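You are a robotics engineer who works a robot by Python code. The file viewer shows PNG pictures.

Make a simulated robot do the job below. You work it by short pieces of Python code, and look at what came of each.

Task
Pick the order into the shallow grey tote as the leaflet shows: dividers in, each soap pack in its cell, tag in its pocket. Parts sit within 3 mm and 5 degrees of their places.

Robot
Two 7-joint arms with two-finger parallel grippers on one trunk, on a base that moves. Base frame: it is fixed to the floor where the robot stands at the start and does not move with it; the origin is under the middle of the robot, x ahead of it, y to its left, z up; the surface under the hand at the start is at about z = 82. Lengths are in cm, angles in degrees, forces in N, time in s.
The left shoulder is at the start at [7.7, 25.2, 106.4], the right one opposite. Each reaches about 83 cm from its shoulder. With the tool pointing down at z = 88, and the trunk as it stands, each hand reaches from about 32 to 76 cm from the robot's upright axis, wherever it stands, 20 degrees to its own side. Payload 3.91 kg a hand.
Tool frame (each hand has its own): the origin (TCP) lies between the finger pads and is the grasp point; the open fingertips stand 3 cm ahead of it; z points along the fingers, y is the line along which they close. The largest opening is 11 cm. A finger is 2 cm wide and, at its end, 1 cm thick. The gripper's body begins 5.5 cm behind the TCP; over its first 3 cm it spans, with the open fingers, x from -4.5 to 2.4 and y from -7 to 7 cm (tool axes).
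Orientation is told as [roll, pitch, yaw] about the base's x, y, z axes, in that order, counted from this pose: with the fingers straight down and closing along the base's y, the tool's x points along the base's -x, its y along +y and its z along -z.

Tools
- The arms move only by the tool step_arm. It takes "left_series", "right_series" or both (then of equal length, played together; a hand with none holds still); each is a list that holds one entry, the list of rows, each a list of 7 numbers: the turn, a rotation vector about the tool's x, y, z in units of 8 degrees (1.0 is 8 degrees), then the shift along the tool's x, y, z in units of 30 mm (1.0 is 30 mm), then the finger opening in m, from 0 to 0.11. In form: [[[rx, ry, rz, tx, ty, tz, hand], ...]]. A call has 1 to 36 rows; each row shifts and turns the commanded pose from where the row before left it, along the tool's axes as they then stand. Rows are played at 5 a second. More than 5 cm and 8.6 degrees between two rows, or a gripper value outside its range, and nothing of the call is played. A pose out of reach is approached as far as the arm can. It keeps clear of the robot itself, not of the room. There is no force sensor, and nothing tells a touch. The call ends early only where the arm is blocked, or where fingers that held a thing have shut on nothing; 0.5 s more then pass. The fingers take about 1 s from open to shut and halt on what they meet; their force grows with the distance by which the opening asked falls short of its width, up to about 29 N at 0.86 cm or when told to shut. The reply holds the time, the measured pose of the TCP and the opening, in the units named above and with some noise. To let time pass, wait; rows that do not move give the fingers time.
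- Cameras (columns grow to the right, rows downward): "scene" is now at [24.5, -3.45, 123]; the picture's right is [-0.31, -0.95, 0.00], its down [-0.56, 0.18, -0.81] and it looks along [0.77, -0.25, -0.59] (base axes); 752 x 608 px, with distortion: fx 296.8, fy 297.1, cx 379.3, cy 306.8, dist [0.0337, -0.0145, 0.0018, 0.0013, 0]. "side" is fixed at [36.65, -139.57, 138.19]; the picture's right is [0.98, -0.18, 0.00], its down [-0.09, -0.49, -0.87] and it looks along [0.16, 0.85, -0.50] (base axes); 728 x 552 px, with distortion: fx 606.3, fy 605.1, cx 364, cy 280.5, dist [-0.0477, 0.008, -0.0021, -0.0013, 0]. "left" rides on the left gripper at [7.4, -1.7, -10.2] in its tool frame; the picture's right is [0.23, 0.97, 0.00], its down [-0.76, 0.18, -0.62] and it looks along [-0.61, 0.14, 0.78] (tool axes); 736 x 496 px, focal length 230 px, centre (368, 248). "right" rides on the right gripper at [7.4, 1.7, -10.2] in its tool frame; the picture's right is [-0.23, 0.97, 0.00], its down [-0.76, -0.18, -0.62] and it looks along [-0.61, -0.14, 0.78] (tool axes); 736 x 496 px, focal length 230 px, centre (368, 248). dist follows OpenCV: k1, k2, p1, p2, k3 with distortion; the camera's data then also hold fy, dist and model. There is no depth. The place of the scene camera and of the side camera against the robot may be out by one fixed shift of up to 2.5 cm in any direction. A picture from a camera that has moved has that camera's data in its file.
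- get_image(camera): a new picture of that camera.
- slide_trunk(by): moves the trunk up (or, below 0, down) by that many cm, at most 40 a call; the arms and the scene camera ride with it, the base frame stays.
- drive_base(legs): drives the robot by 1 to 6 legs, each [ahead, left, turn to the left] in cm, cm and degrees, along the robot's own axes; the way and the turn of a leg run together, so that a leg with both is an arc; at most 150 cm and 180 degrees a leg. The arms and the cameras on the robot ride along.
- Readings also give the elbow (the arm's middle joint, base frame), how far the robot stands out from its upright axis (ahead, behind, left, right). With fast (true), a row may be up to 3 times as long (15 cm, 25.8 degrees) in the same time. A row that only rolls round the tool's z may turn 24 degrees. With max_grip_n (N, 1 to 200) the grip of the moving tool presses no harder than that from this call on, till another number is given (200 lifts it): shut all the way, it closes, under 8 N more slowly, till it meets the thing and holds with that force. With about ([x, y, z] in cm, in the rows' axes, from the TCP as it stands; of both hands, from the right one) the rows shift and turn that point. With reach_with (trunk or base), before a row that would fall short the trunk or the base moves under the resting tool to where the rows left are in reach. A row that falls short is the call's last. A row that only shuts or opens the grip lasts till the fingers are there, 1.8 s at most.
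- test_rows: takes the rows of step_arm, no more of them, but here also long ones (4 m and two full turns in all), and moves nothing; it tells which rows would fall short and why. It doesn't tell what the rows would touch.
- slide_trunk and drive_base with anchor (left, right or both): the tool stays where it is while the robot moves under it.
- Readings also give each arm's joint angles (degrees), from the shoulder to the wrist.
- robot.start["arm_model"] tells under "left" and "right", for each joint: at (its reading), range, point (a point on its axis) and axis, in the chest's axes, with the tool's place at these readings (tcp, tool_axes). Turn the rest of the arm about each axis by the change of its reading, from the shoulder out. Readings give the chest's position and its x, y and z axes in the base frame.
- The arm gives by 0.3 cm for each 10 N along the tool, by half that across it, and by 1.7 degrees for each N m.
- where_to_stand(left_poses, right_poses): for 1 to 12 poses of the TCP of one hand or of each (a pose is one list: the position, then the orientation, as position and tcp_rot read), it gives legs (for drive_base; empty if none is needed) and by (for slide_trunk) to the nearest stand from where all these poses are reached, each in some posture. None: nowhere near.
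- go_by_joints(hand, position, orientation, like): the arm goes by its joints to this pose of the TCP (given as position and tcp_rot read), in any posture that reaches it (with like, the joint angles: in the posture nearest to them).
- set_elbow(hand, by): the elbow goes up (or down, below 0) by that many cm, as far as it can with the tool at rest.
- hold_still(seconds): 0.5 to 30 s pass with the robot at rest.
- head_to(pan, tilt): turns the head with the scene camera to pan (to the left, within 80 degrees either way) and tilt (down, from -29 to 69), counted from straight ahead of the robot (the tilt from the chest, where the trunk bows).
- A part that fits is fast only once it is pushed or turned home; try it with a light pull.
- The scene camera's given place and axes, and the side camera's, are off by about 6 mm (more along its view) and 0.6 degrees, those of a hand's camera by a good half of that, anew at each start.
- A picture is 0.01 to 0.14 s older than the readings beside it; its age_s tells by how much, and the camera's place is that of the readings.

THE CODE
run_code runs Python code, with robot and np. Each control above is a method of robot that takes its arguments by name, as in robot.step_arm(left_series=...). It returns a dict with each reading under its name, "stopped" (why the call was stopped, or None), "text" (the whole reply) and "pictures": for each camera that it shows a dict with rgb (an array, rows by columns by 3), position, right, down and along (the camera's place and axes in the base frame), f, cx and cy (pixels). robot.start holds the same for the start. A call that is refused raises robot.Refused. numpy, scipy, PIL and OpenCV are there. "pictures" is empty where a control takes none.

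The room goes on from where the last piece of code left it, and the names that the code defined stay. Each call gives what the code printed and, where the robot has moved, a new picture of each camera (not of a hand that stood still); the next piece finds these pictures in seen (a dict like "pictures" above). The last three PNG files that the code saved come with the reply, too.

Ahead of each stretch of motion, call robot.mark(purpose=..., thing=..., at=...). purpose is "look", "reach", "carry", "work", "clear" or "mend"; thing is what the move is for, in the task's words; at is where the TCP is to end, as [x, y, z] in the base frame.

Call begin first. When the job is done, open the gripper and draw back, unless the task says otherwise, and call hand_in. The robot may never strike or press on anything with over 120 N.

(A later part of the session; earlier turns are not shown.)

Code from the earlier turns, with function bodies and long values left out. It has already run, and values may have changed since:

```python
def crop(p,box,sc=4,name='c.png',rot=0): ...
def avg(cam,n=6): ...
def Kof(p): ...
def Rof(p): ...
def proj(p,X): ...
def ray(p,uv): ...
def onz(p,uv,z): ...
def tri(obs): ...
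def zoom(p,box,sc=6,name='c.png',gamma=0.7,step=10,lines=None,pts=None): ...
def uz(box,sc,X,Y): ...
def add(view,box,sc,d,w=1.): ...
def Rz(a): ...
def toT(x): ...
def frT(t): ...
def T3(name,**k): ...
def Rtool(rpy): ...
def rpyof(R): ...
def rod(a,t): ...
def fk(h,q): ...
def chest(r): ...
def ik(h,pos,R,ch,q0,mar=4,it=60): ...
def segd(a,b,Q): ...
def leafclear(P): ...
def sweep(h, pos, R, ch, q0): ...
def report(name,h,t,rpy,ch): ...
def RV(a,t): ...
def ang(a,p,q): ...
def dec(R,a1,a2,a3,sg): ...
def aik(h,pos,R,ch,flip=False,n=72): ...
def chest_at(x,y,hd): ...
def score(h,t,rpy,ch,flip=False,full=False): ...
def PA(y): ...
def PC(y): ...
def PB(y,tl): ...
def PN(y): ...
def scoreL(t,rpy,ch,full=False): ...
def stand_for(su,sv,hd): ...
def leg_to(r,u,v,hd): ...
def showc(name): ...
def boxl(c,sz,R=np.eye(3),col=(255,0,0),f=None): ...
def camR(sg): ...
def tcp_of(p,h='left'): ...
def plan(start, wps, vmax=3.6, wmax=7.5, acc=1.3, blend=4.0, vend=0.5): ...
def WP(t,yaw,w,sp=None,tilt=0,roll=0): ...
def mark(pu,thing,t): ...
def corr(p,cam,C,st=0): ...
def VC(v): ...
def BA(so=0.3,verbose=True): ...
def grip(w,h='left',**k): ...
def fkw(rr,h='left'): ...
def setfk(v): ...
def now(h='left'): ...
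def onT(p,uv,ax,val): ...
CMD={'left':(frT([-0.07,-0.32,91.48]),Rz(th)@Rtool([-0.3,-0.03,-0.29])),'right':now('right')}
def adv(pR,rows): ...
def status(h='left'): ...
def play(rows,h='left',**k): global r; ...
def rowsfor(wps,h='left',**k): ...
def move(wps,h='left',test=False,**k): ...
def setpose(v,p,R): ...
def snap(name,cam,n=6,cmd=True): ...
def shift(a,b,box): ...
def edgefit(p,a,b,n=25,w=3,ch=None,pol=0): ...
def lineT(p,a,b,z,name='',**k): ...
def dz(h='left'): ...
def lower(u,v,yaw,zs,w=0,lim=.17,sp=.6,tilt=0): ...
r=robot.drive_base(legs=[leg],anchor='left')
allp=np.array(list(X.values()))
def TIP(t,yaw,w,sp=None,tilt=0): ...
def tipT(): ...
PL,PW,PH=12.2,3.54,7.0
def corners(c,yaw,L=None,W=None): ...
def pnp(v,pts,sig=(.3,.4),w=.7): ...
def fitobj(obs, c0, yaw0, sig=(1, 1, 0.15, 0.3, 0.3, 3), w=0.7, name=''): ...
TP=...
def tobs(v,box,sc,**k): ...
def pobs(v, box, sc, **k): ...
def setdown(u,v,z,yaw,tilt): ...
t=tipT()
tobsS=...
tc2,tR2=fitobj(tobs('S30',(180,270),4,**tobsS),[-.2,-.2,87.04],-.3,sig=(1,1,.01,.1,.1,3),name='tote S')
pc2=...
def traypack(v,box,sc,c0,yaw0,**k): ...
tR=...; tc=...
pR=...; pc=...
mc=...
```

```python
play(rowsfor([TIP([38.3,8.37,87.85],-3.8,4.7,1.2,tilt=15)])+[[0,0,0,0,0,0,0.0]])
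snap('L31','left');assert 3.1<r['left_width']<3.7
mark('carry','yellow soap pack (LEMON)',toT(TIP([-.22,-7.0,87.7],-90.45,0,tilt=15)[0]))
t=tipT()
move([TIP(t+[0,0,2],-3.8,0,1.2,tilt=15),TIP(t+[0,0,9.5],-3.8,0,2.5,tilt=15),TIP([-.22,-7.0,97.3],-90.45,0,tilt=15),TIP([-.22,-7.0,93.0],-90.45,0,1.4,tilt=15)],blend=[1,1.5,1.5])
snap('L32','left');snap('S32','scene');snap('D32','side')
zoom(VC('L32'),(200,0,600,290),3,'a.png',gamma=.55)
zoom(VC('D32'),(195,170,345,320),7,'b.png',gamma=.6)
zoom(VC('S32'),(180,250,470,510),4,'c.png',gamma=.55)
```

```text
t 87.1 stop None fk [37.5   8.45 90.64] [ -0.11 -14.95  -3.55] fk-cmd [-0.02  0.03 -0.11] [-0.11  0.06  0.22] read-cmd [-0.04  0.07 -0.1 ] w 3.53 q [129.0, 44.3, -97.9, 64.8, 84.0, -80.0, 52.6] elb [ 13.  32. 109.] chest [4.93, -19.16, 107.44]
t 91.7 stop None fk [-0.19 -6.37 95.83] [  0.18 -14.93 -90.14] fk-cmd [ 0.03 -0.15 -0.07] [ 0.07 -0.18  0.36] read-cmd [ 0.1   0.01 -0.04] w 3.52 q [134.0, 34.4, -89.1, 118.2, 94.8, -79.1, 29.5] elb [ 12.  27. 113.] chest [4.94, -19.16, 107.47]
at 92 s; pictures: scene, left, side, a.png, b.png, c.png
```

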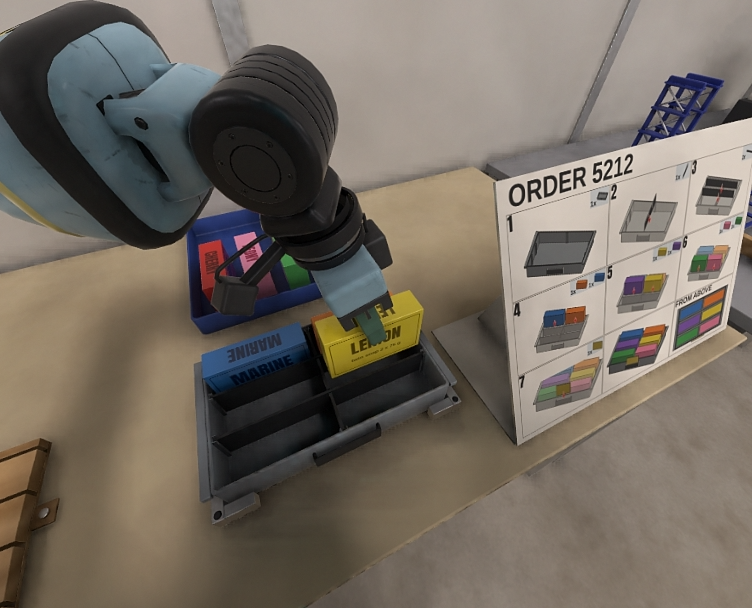

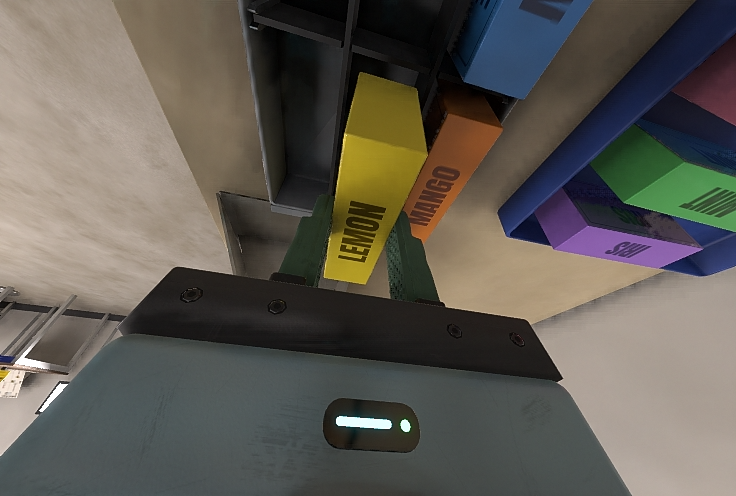

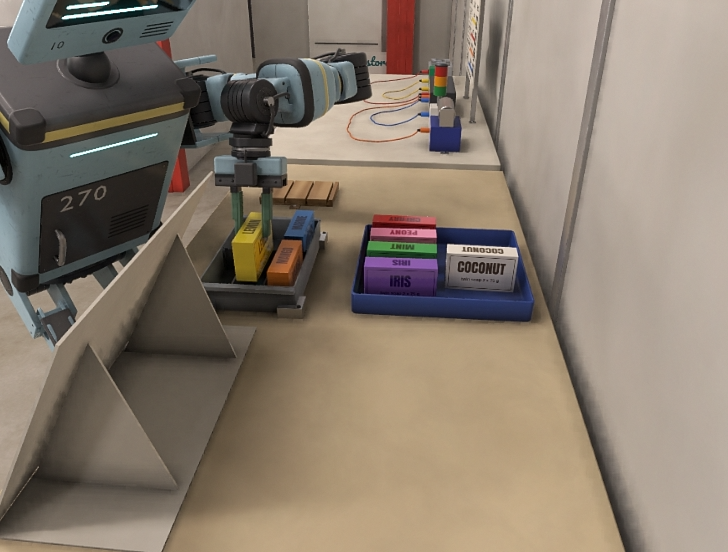

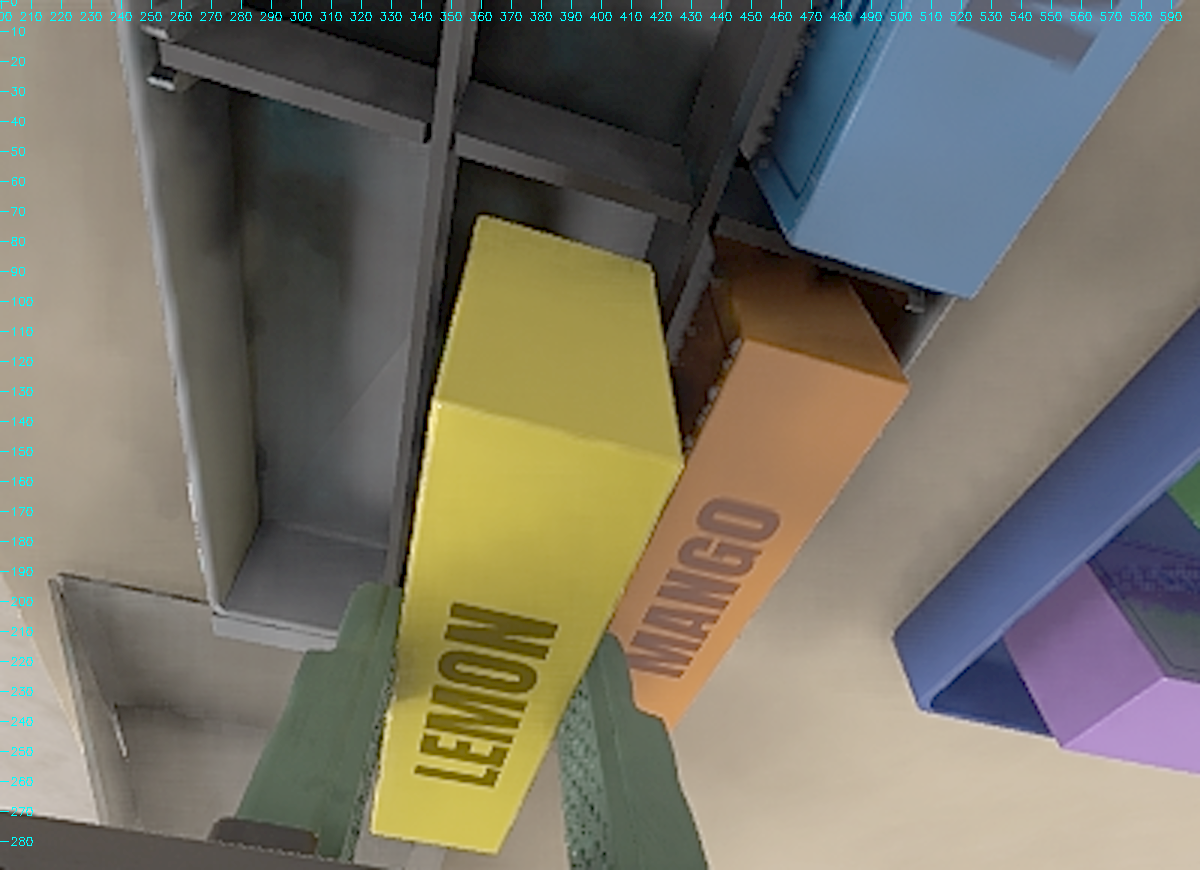

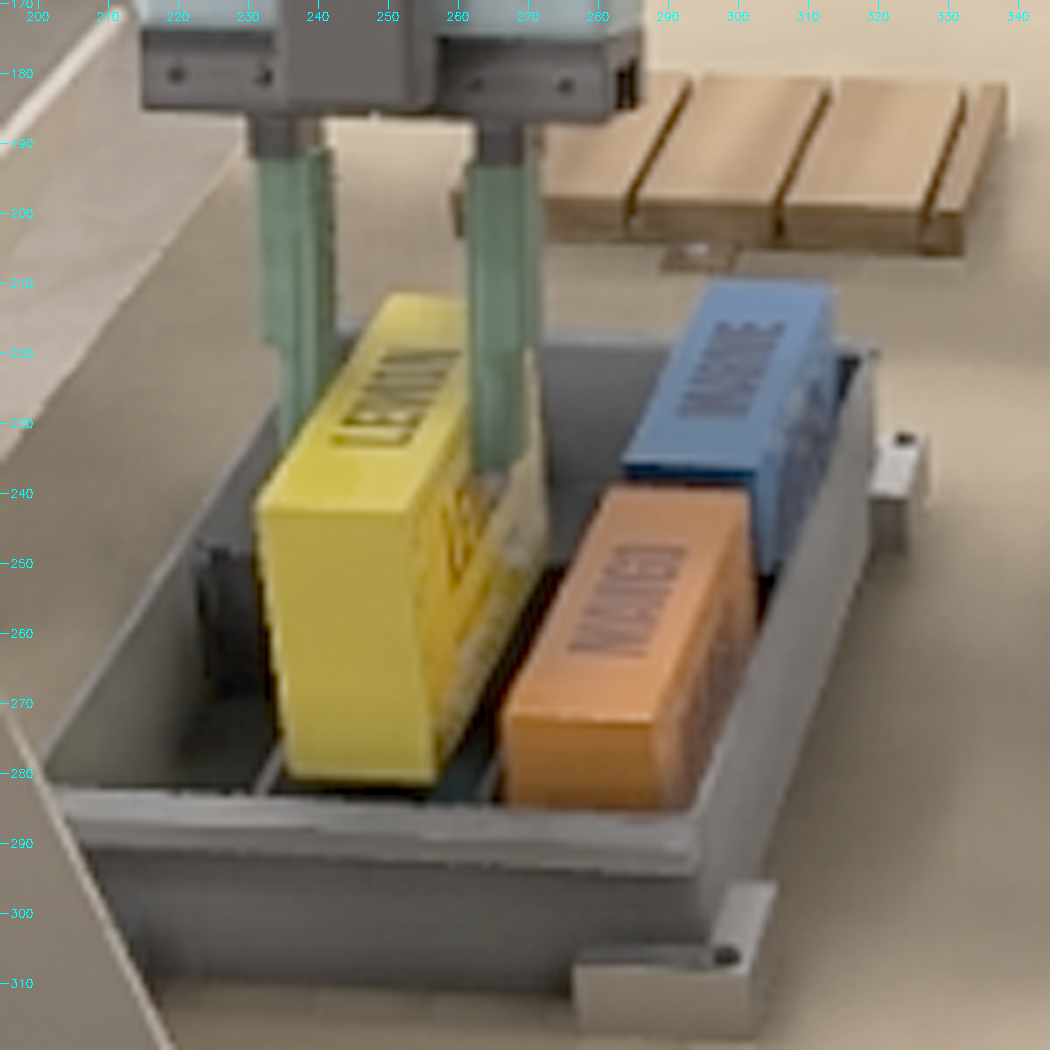

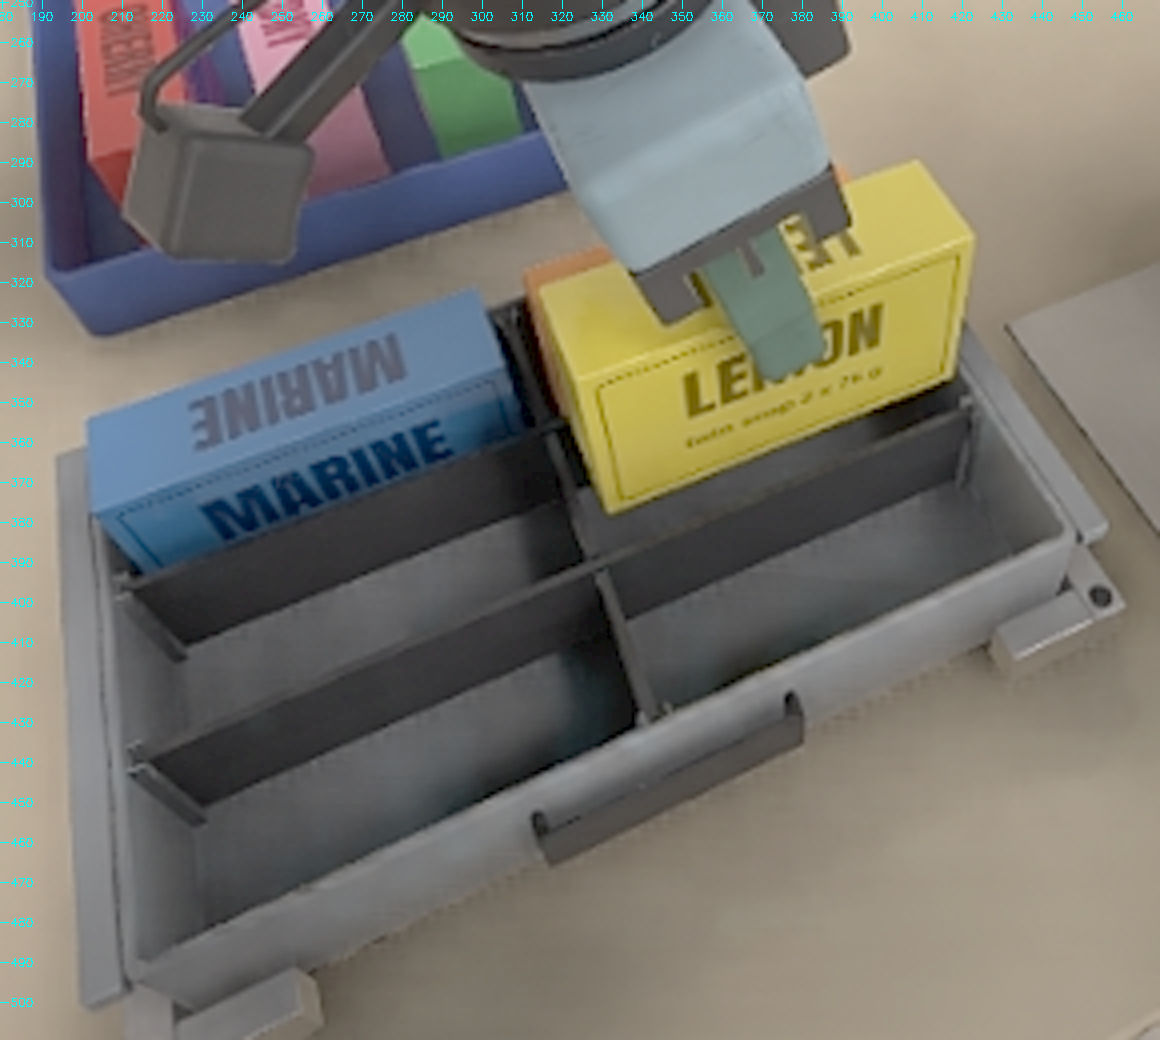

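```python
TP.update(Fa=(-7.7,.34,-.08),Fb=(-7.7,-.34,-.08),Ba=(7.7,.34,-.08),Bb=(7.7,-.34,-.08))
B=('L32',(200,0),3)
tc,tR=fitobj(tobs(*B,xF=(441,138),xB=(700,215),sF=(162,52),Fa=(159,34),Fb=(162,84),Bb=(914,307),inFR=(222,603),fFR=(215,634),flFR=(261,520)),[-.17,-.2,87.02],-.45,sig=(1,1,.15,.2,.2,.4),name='tote L')
LP=pobs(*B,bFL=(479,213),bBL=(652,264),tFL=(435,402),tBL=(685,464),tFR=(371,833),tBR=(498,854))
pc,pR=fitobj(LP,[-.22,-7,94.8],-.5,sig=(1,1,.3,2,.5,.4),name='pack L')
print('rel',(pc-tc)@tR,(pc-pR[:,2]*3.5-tc)@tR)
mc,_=fitobj(pobs(*B,tFR=(786,244),tBR=(973,299)),[5.27,6.6,tc[2]+2.45],-.5,sig=(1,1,.03,.1,.1,.4),name='marine L');print((mc-tc)@tR)
mc,_=fitobj(pobs(*B,tFL=(741,338),tBL=(909,382)),[5.2,-7.1,tc[2]+2.45],-.5,sig=(1,1,.03,.1,.1,.4),name='mango L');print((mc-tc)@tR)
pc2,pR2=fitobj(pobs('S32',(180,250),4,bFL=(608,516),bFR=(954,373),tFR=(975,235),tBR=(919,159),tFL=(574,371),tBL=(538,287))+pobs('D32',(195,170),7,tFR=(257,509),tBR=(410,514),bFR=(289,780),bBR=(434,786),tFL=(391,293)),[-.2,-7,94.8],-.3,sig=(1,1,.3,2,1,1),name='pack SD')
print('rel',(pc2-tc2)@tR2,(pc2-pR2[:,2]*3.5-tc2)@tR2)
```

```text
tote L c [-0.2  -0.24 86.92] tilt u,v [-0.06  0.04] yaw -0.55 res [-1.   0.   0.6  1.1 -0.3  0.7 -0.5 -0.9  0.7 -0.4 -0.1 -0.1  0.2  0.7  0.8 -1.4  0.1  0. ]
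pack L c [-0.19 -7.03 94.71] tilt u,v [0.3  0.08] yaw -0.63 res [-0.4  0.2  0.3  0.2 -0.5 -0.3  0.4  0.2  0.1 -0.1  0.1 -0.3]
rel [ 0.07 -6.8   7.78] [ 0.07 -6.78  4.28]
marine L c [ 5.29  6.49 89.37] tilt u,v [-0.01 -0.  ] yaw -0.40 res [ 1.   0.  -1.  -0.2]
[5.42 6.78 2.47]
mango L c [ 5.14 -7.27 89.37] tilt u,v [0. 0.] yaw -0.33 res [ 0.3 -0.3 -0.3  0.3]
[ 5.41 -6.98  2.45]
pack SD c [-0.08 -7.14 94.61] tilt u,v [0.44 0.57] yaw -0.23 res [-0.1 -0.9 -0.3  0.3  0.  -0.3 -0.6 -0.3  0.4  1.9 -0.1 -0.4 -0.1  0.3 -0.3  0.6 -0.3 -0.7 -0.1 -0.4 -0.1  0.6]
rel [ 0.15 -6.91  7.57] [ 0.12 -6.88  4.07]
at 92 s; pictures: none, as the robot has not moved
```

```python
setdown(-.29,-6.92,87.95,-90.4,15)
snap('L33','left');snap('S33','scene');snap('D33','side')
zoom(VC('L33'),(160,0,600,290),3,'a.png',gamma=.5)
```

```text
t 93.1 stop None fk [-0.31 -6.3  90.82] [  0.19 -14.94 -90.22] fk-cmd [-0.02 -0.16 -0.02] [ 0.06 -0.18  0.23] read-cmd [-0.07 -0.1  -0.14] w 3.52 q [130.6, 34.6, -93.8, 120.1, 88.6, -74.6, 31.1] elb [ 12.  27. 110.] chest [4.99, -19.2, 107.29]
at 93 s; pictures: scene, left, side, a.png
```

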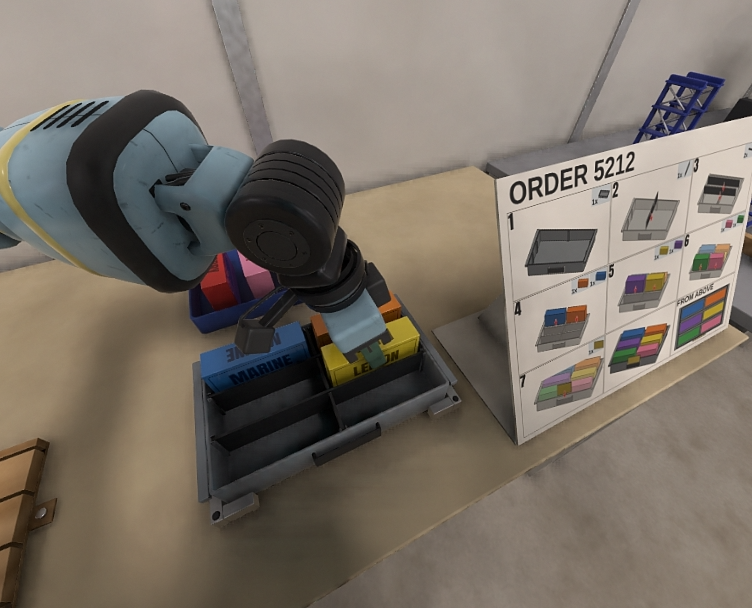

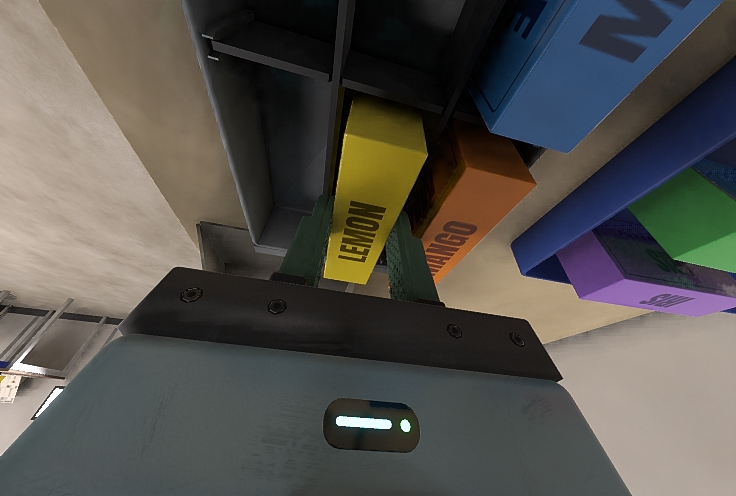

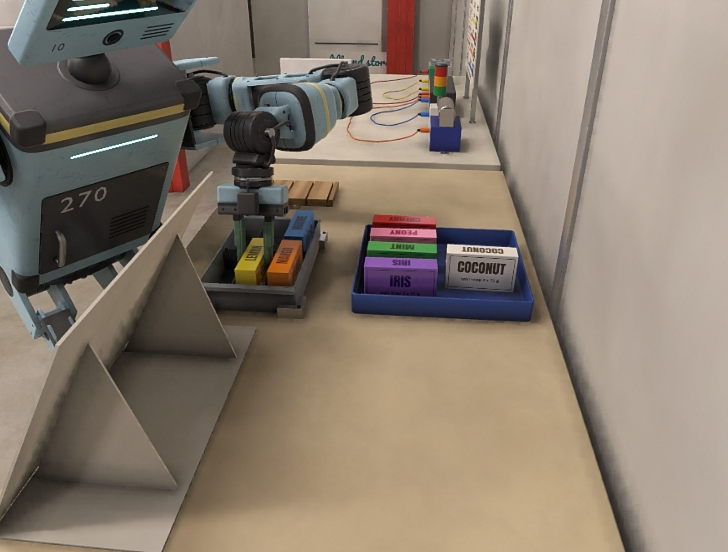

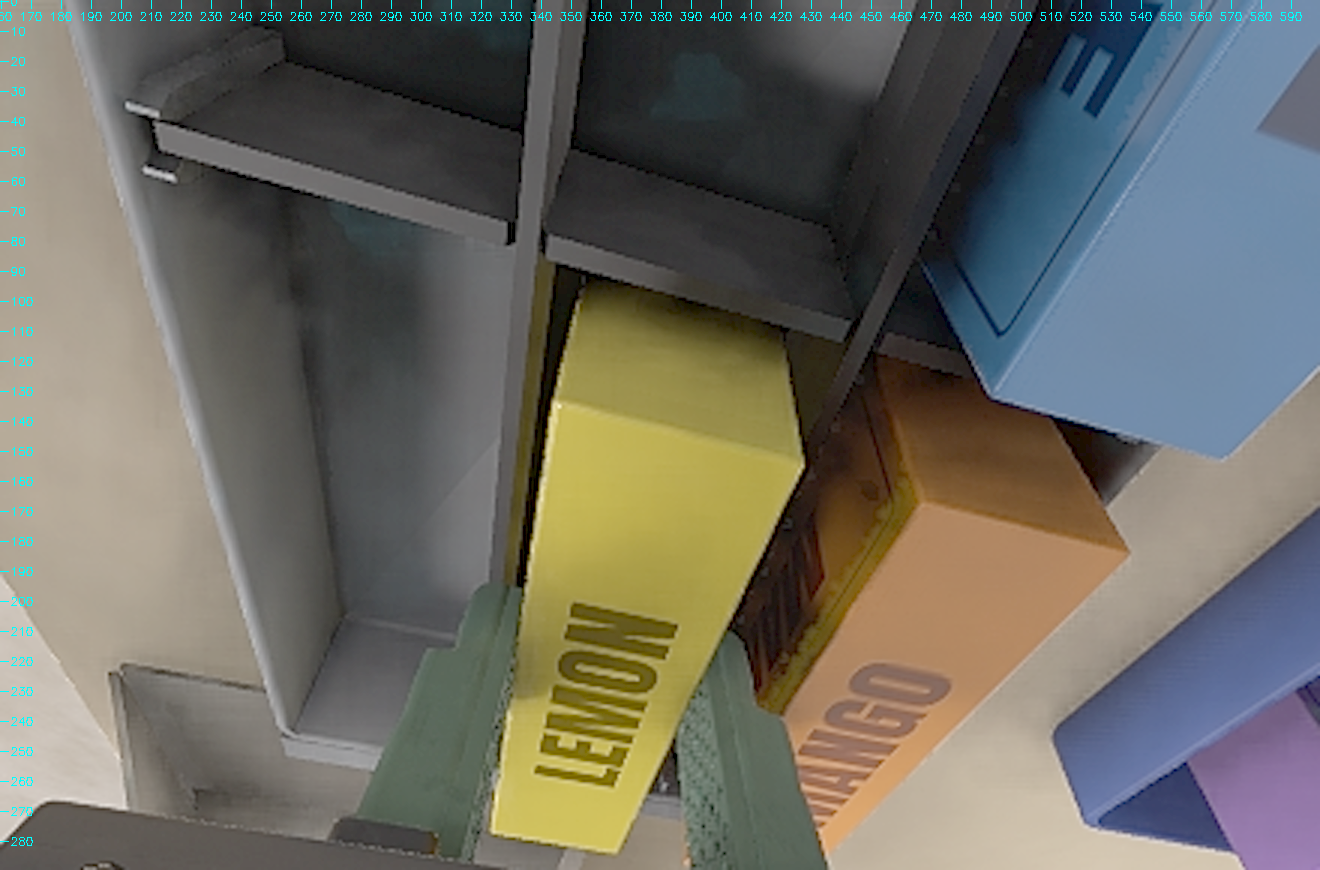

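```python
B=('L33',(160,0),3)
tc,tR=fitobj(tobs(*B,xF=(528,238),xB=(866,335),sF=(157,135),Fa=(142,109),Fb=(160,175),inFR=(289,733),fFR=(285,755),flFR=(346,616)),[-.17,-.2,87.0],-.5,sig=(1,1,.15,.2,.2,.4),name='tote L')
def relook(obs,v): return [(VC(v),a,b) for _,a,b in obs]
pc,pR=fitobj(relook(LP,'L33'),[-.29,-6.95,89.7],-.5,sig=(1,1,.3,2,.5,.4),name='pack L')
print('rel',(pc-tc)@tR,(pc-pR[:,2]*3.5-tc)@tR)
mc,_=fitobj(pobs(*B,tFR=(990,400),tBR=(1225,461)),[5.27,6.6,tc[2]+2.45],-.5,sig=(1,1,.1,.1,.1,.4),name='marine L');print((mc-tc)@tR)
mc,_=fitobj(pobs(*B,tFL=(920,501),tBL=(1131,551)),[5.2,-7.1,tc[2]+2.45],-.5,sig=(1,1,.1,.1,.1,.4),name='mango L');print((mc-tc)@tR)
```

```text
tote L c [-0.13 -0.14 87.1 ] tilt u,v [-0.13  0.08] yaw -0.50 res [-0.9  0.6  0.3  0.3 -0.9  0.1  0.6 -0.1  0.1 -0.8  0.9 -0.7  1.1 -0.4 -1.4  1. ]
pack L c [-0.26 -6.95 89.65] tilt u,v [0.3  0.08] yaw -0.59 res [-0.4  0.2  0.2  0.2 -0.5 -0.3  0.4  0.2  0.1 -0.1  0.1 -0.3]
rel [-0.07 -6.82  2.54] [-0.07 -6.79 -0.96]
marine L c [ 5.31  6.55 89.51] tilt u,v [0.   0.01] yaw -0.34 res [-0.1 -0.4  0.1  0.6]
[5.38 6.73 2.43]
mango L c [ 5.17 -7.19 89.52] tilt u,v [-0.    0.01] yaw -0.41 res [-0.1 -0.3  0.1  0.4]
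[ 5.36 -7.01  2.41]
at 93 s; pictures: none, as the robot has not moved
```

```python
move([TIP([-.24,-6.89,87.8],-90.4,0,.3,tilt=15)])
mark('clear','yellow soap pack (LEMON)',toT(CMD['left'][0])+[0,0,3.5])
play([[0,0,0,0,0,0,.043]])
snap('L34','left');print('lemon on release',shift('L33','L34',(335,198,388,266)))
mark('mend','orange soap pack (MANGO)',toT(TIP([5.18,-6.95,87.8],-90.4,0,tilt=15)[0]))
t=tipT()
move([TIP(t+[0,0,3.7],-90.4,4.3,1.5,tilt=15),TIP([5.14,-7.19,91.5],-90.3,4.3,1.5,tilt=15),TIP([5.14,-7.19,87.8],-90.3,4.3,1.0,tilt=15)],blend=1.0)
play([[0,0,0,0,0,0,0.0]])
snap('L35','left');snap('S35','scene')
zoom(VC('L35'),(100,0,540,290),3,'a.png',gamma=.5)
```

```text
t 93.6 stop None fk [-0.18 -6.24 90.74] [  0.12 -14.91 -90.2 ] fk-cmd [ 0.06 -0.13  0.04] [ 0.09 -0.12  0.23] read-cmd [ 0.12 -0.01  0.03] w 3.52 q [130.5, 34.8, -93.9, 120.0, 88.6, -74.5, 30.8] elb [ 13.  27. 110.] chest [4.98, -19.19, 107.3]
t 94.6 stop None fk [-0.18 -6.27 90.74] [  0.13 -15.   -90.22] fk-cmd [ 0.06 -0.16  0.04] [ 0.   -0.12  0.22] read-cmd [ 0.12 -0.01  0.  ] w 4.33 q [130.4, 34.8, -93.8, 120.0, 88.5, -74.5, 30.8] elb [ 13.  27. 110.] chest [4.98, -19.19, 107.3]
lemon on release [0.55 0.34 0.98]
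t 97.2 stop None fk [ 5.25 -6.45 90.6 ] [  0.04 -14.92 -90.19] fk-cmd [ 0.11 -0.04 -0.1 ] [ 0.08 -0.04  0.13] read-cmd [ 0.03 -0.16 -0.15] w 4.33 q [128.7, 37.4, -93.0, 112.2, 90.0, -74.9, 20.1] elb [ 13.  28. 109.] chest [5.09, -19.06, 107.3]
t 97.7 stop None fk [ 5.24 -6.46 90.6 ] [  0.05 -14.92 -90.19] fk-cmd [ 0.1  -0.05 -0.09] [ 0.08 -0.05  0.12] read-cmd [ 0.02 -0.15 -0.14] w 3.52 q [128.7, 37.4, -93.0, 112.2, 90.0, -74.9, 20.1] elb [ 13.  28. 109.] chest [5.08, -19.06, 107.3]
at 98 s; pictures: scene, left, side, a.png
```

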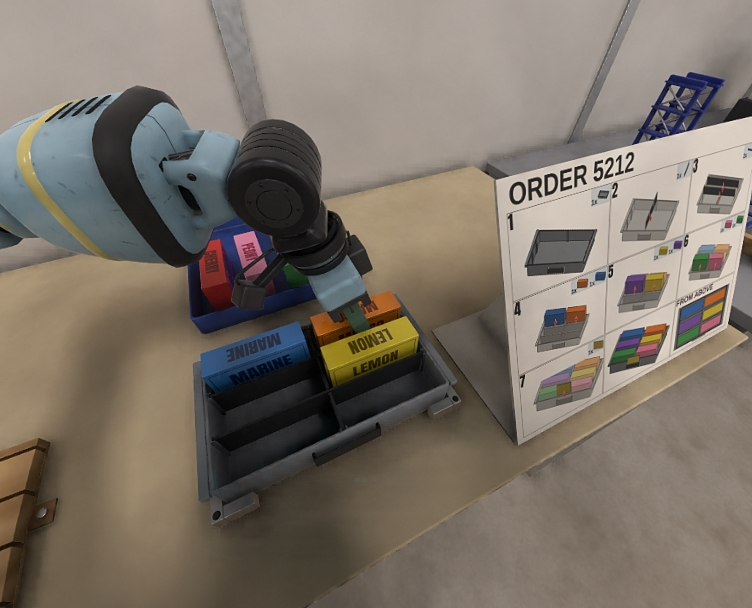

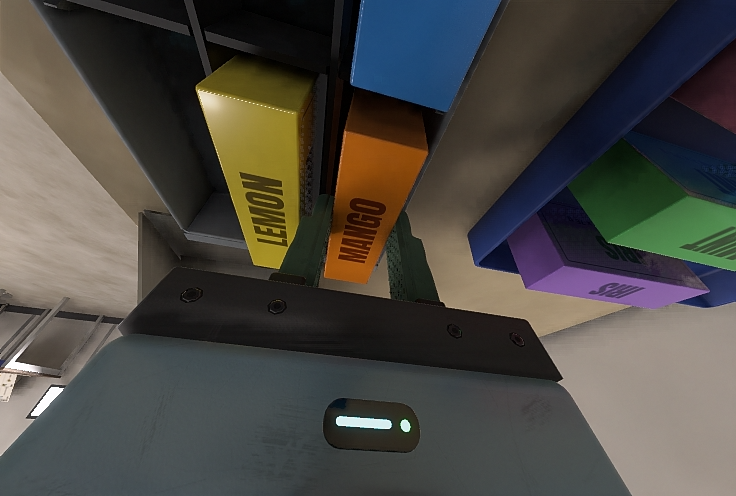

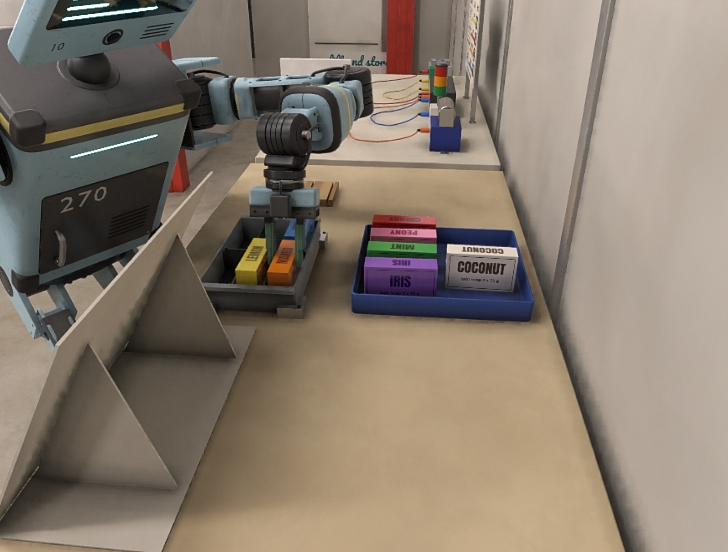

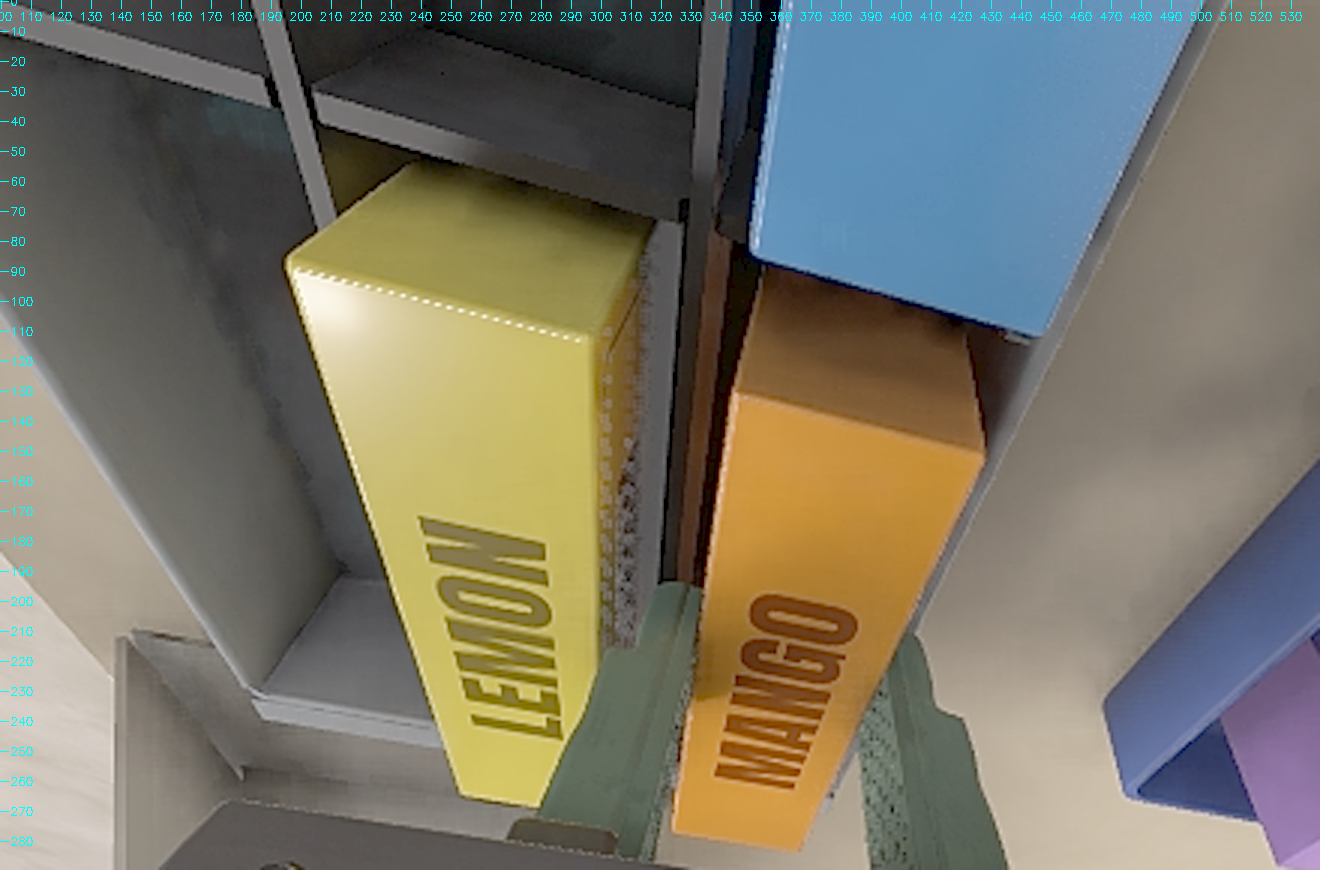

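```python
B=('L35',(100,0),3)
tc,tR=fitobj(tobs(*B,xF=(291,99),xB=(702,214),inFR=(260,689),fFR=(263,719),flFR=(345,574)),[-.17,-.2,87.1],-.5,sig=(1,1,.15,.2,.2,.4),name='tote L')
mc,_=fitobj(pobs(*B,tFR=(747,256),tBR=(1041,340)),[5.27,6.6,tc[2]+2.43],-.5,sig=(1,1,.1,.1,.1,.4),name='marine L');print((mc-tc)@tR)
mc,_=fitobj(pobs(*B,tFL=(284,262),tBL=(594,337),tFR=(460,797)),[-.2,-7,tc[2]+2.43],-.5,sig=(1,1,.1,.1,.1,.4),name='lemon L');print((mc-tc)@tR)
mc,_=fitobj(pobs(*B,tFL=(735,391),tBL=(987,453),tFR=(671,831),tBR=(799,852)),[5.2,-7.1,tc[2]+2.43],-.5,sig=(1,1,.1,.1,.1,.4),name='mango L');rel=(mc-tc)@tR;print(rel)
d=np.array([5.4,-6.76])-rel[:2];print(d);assert np.abs(d).max()<.35
t=tipT()
move([TIP(t+[0,0,.2],-90.3,0,.2,tilt=15),TIP(t+[d[0],d[1],.2],-90.3,0,.2,tilt=15),TIP(t+[d[0],d[1],-.01],-90.3,0,.2,tilt=15)],blend=.03,vend=.2)
play([[0,0,0,0,0,0,.043]])
snap('L36','left');snap('S36','scene')
zoom(VC('L36'),(100,0,540,290),3,'a.png',gamma=.5)
```

```text
tote L c [-0.18 -0.06 87.06] tilt u,v [ 0.   -0.02] yaw -0.34 res [-0.  -0.4  0.   0.4 -0.   0.2  1.1 -1.1 -1.9  1.1]
marine L c [ 5.22  6.64 89.55] tilt u,v [-0.01 -0.  ] yaw -0.55 res [ 0.2  0.1 -0.2 -0.2]
[5.36 6.73 2.49]
lemon L c [-0.18 -6.85 89.56] tilt u,v [-0.02  0.01] yaw -0.58 res [ 0.  -0.6 -0.3  1.   0.6 -0.4]
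[ 0.04 -6.79  2.5 ]
mango L c [ 5.16 -7.12 89.47] tilt u,v [-0.02  0.  ] yaw -0.43 res [-0.3 -0.2  0.3  0.5  0.1 -0.1 -0.  -0.2]
[ 5.38 -7.03  2.41]
[0.02 0.27]
t 98.8 stop None fk [ 5.25 -6.2  90.65] [  0.05 -15.02 -90.3 ] fk-cmd [ 0.09 -0.05 -0.03] [-0.02 -0.05  0.02] read-cmd [ 0.09 -0.16  0.02] w 3.51 q [128.7, 37.9, -92.9, 112.7, 90.0, -74.9, 20.0] elb [ 12.  28. 109.] chest [5.09, -19.06, 107.3]
t 99.3 stop None fk [ 5.3  -6.22 90.66] [  0.05 -15.03 -90.2 ] fk-cmd [ 0.14 -0.07 -0.03] [-0.03 -0.05  0.12] read-cmd [ 0.09 -0.17  0.03] w 4.32 q [128.7, 37.9, -92.9, 112.6, 90.0, -74.9, 20.0] elb [ 12.  28. 109.] chest [5.08, -19.06, 107.3]
at 99 s; pictures: scene, left, side, a.png
```

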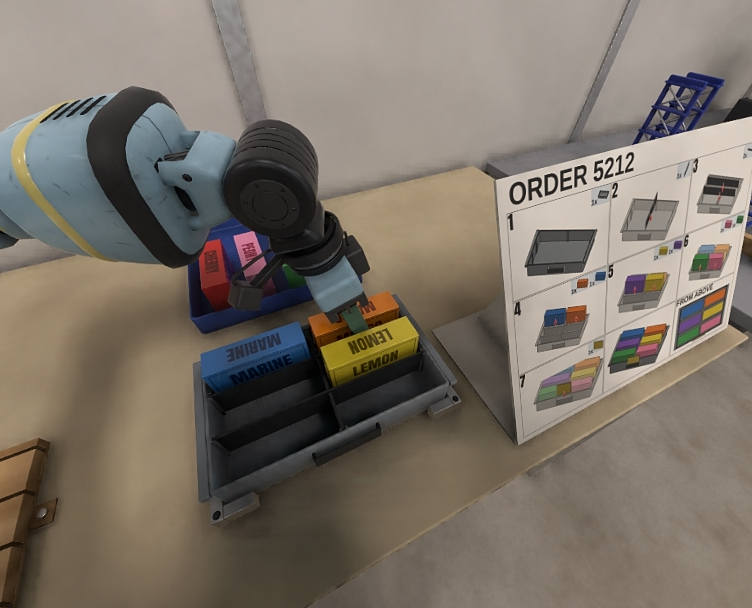

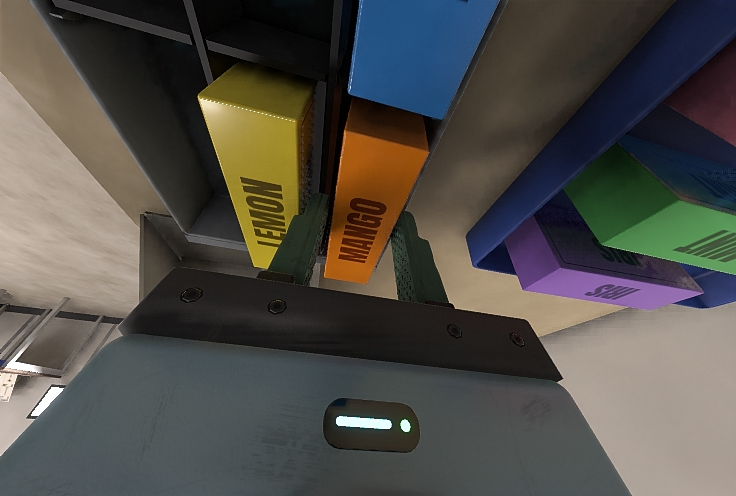

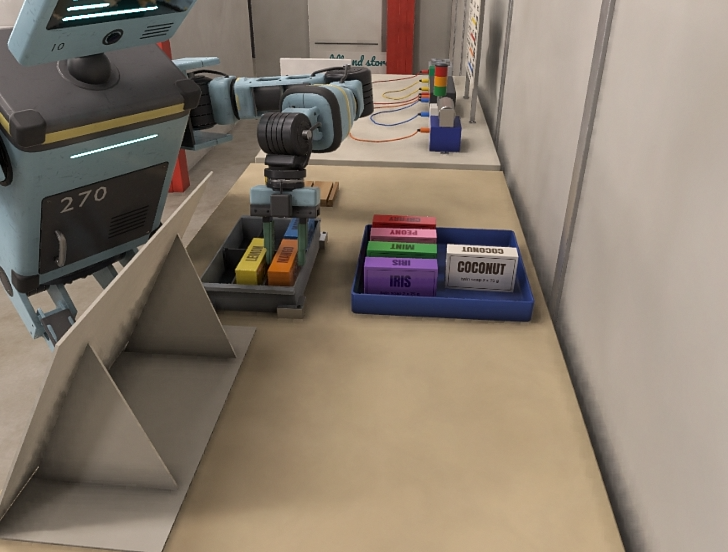

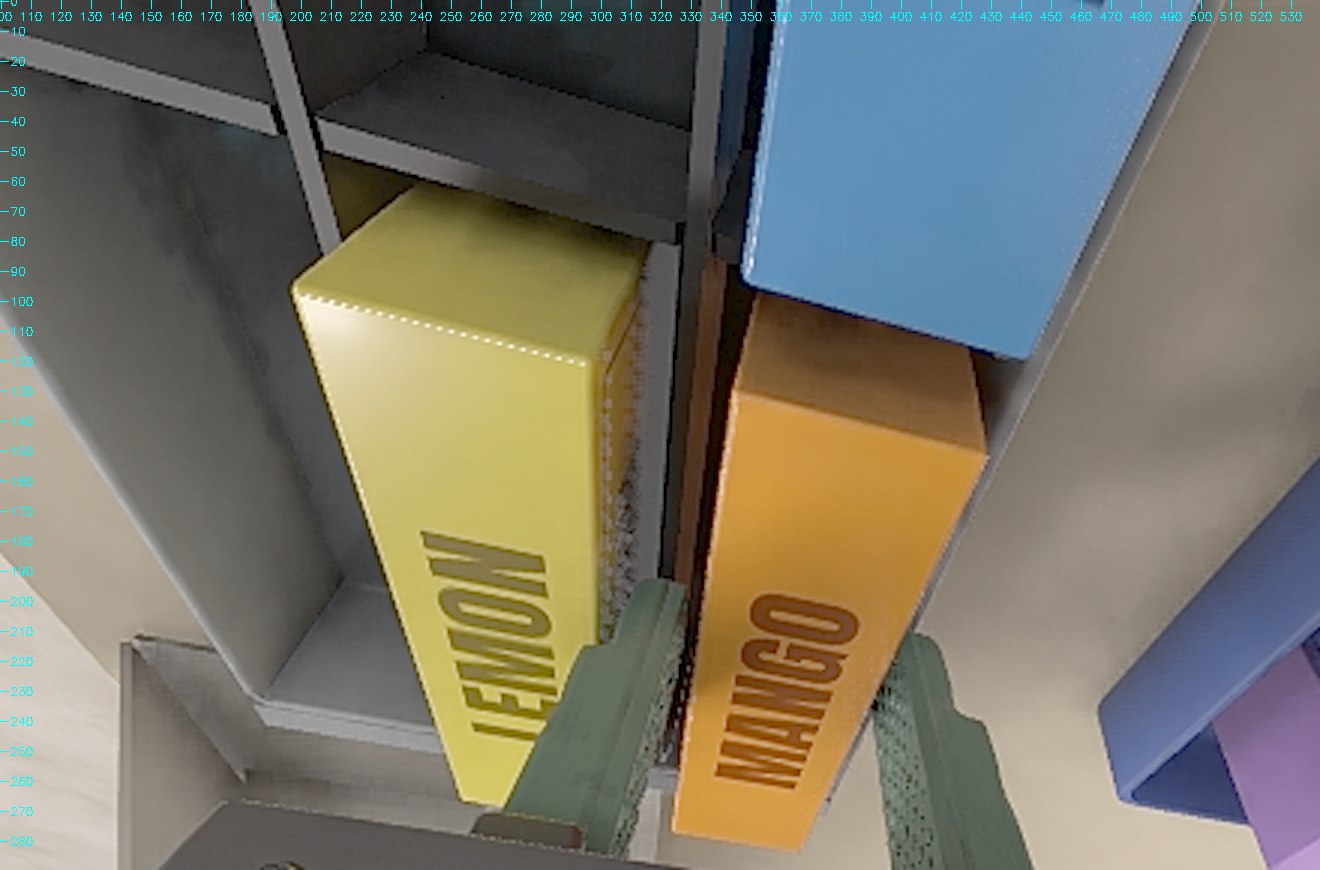

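```python
B=('L36',(100,0),3)
tc,tR=fitobj(tobs(*B,xF=(296,126),xB=(698,239),inFR=(263,698),fFR=(266,725),flFR=(346,581)),[-.17,-.2,87.1],-.5,sig=(1,1,.15,.2,.2,.4),name='tote L')
mc,_=fitobj(pobs(*B,tFL=(735,392),tBL=(989,455),tFR=(671,831),tBR=(800,852)),[5.2,-7.1,tc[2]+2.43],-.5,sig=(1,1,.1,.1,.1,.4),name='mango L');rel=(mc-tc)@tR;print(rel)
assert np.linalg.norm(rel[:2]-[5.4,-6.77])<.12
mark('clear','orange soap pack (MANGO)',toT(CMD['left'][0])+[0,0,4])
mark('reach','purple soap pack (IRIS)',[25.15,-8.2,90.6])
t=tipT()
move([TIP(t+[0,0,5.3],-90.3,4.3,2,tilt=15),TIP([25.1,-8.2,93.2],.8,4.7),TIP([25.1,-8.2,91.0],.8,4.7,1.5)],blend=2.3)
snap('L37','left');snap('S37','scene');snap('D37','side')
zoom(VC('L37'),(270,60,490,290),5,'a.png',pts=allp,gamma=.8)
zoom(VC('S37'),(180,270,470,530),4,'c.png',gamma=.55)
```

```text
tote L c [-0.17 -0.07 87.1 ] tilt u,v [-0.01 -0.03] yaw -0.34 res [-0.1  0.   0.2  0.  -0.2 -0.2  0.9 -0.7 -1.7  1.4]
mango L c [ 5.19 -6.84 89.48] tilt u,v [0. 0.] yaw -0.44 res [-0.1 -0.2  0.   0.2  0.2  0.2 -0.2  0. ]
[ 5.41 -6.74  2.38]
t 103.3 stop None fk [25.2  -8.25 94.07] [ 0.09 -0.17  0.76] fk-cmd [ 0.1  -0.05  0.07] [ 0.09 -0.17 -0.04] read-cmd [ 0.15  0.02 -0.04] w 4.62 q [131.4, 20.5, -97.3, 53.1, 99.2, -92.1, 67.9] elb [ 11.  19. 111.] chest [4.91, -19.05, 107.67]
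at 103 s; pictures: scene, left, side, a.png, c.png
```

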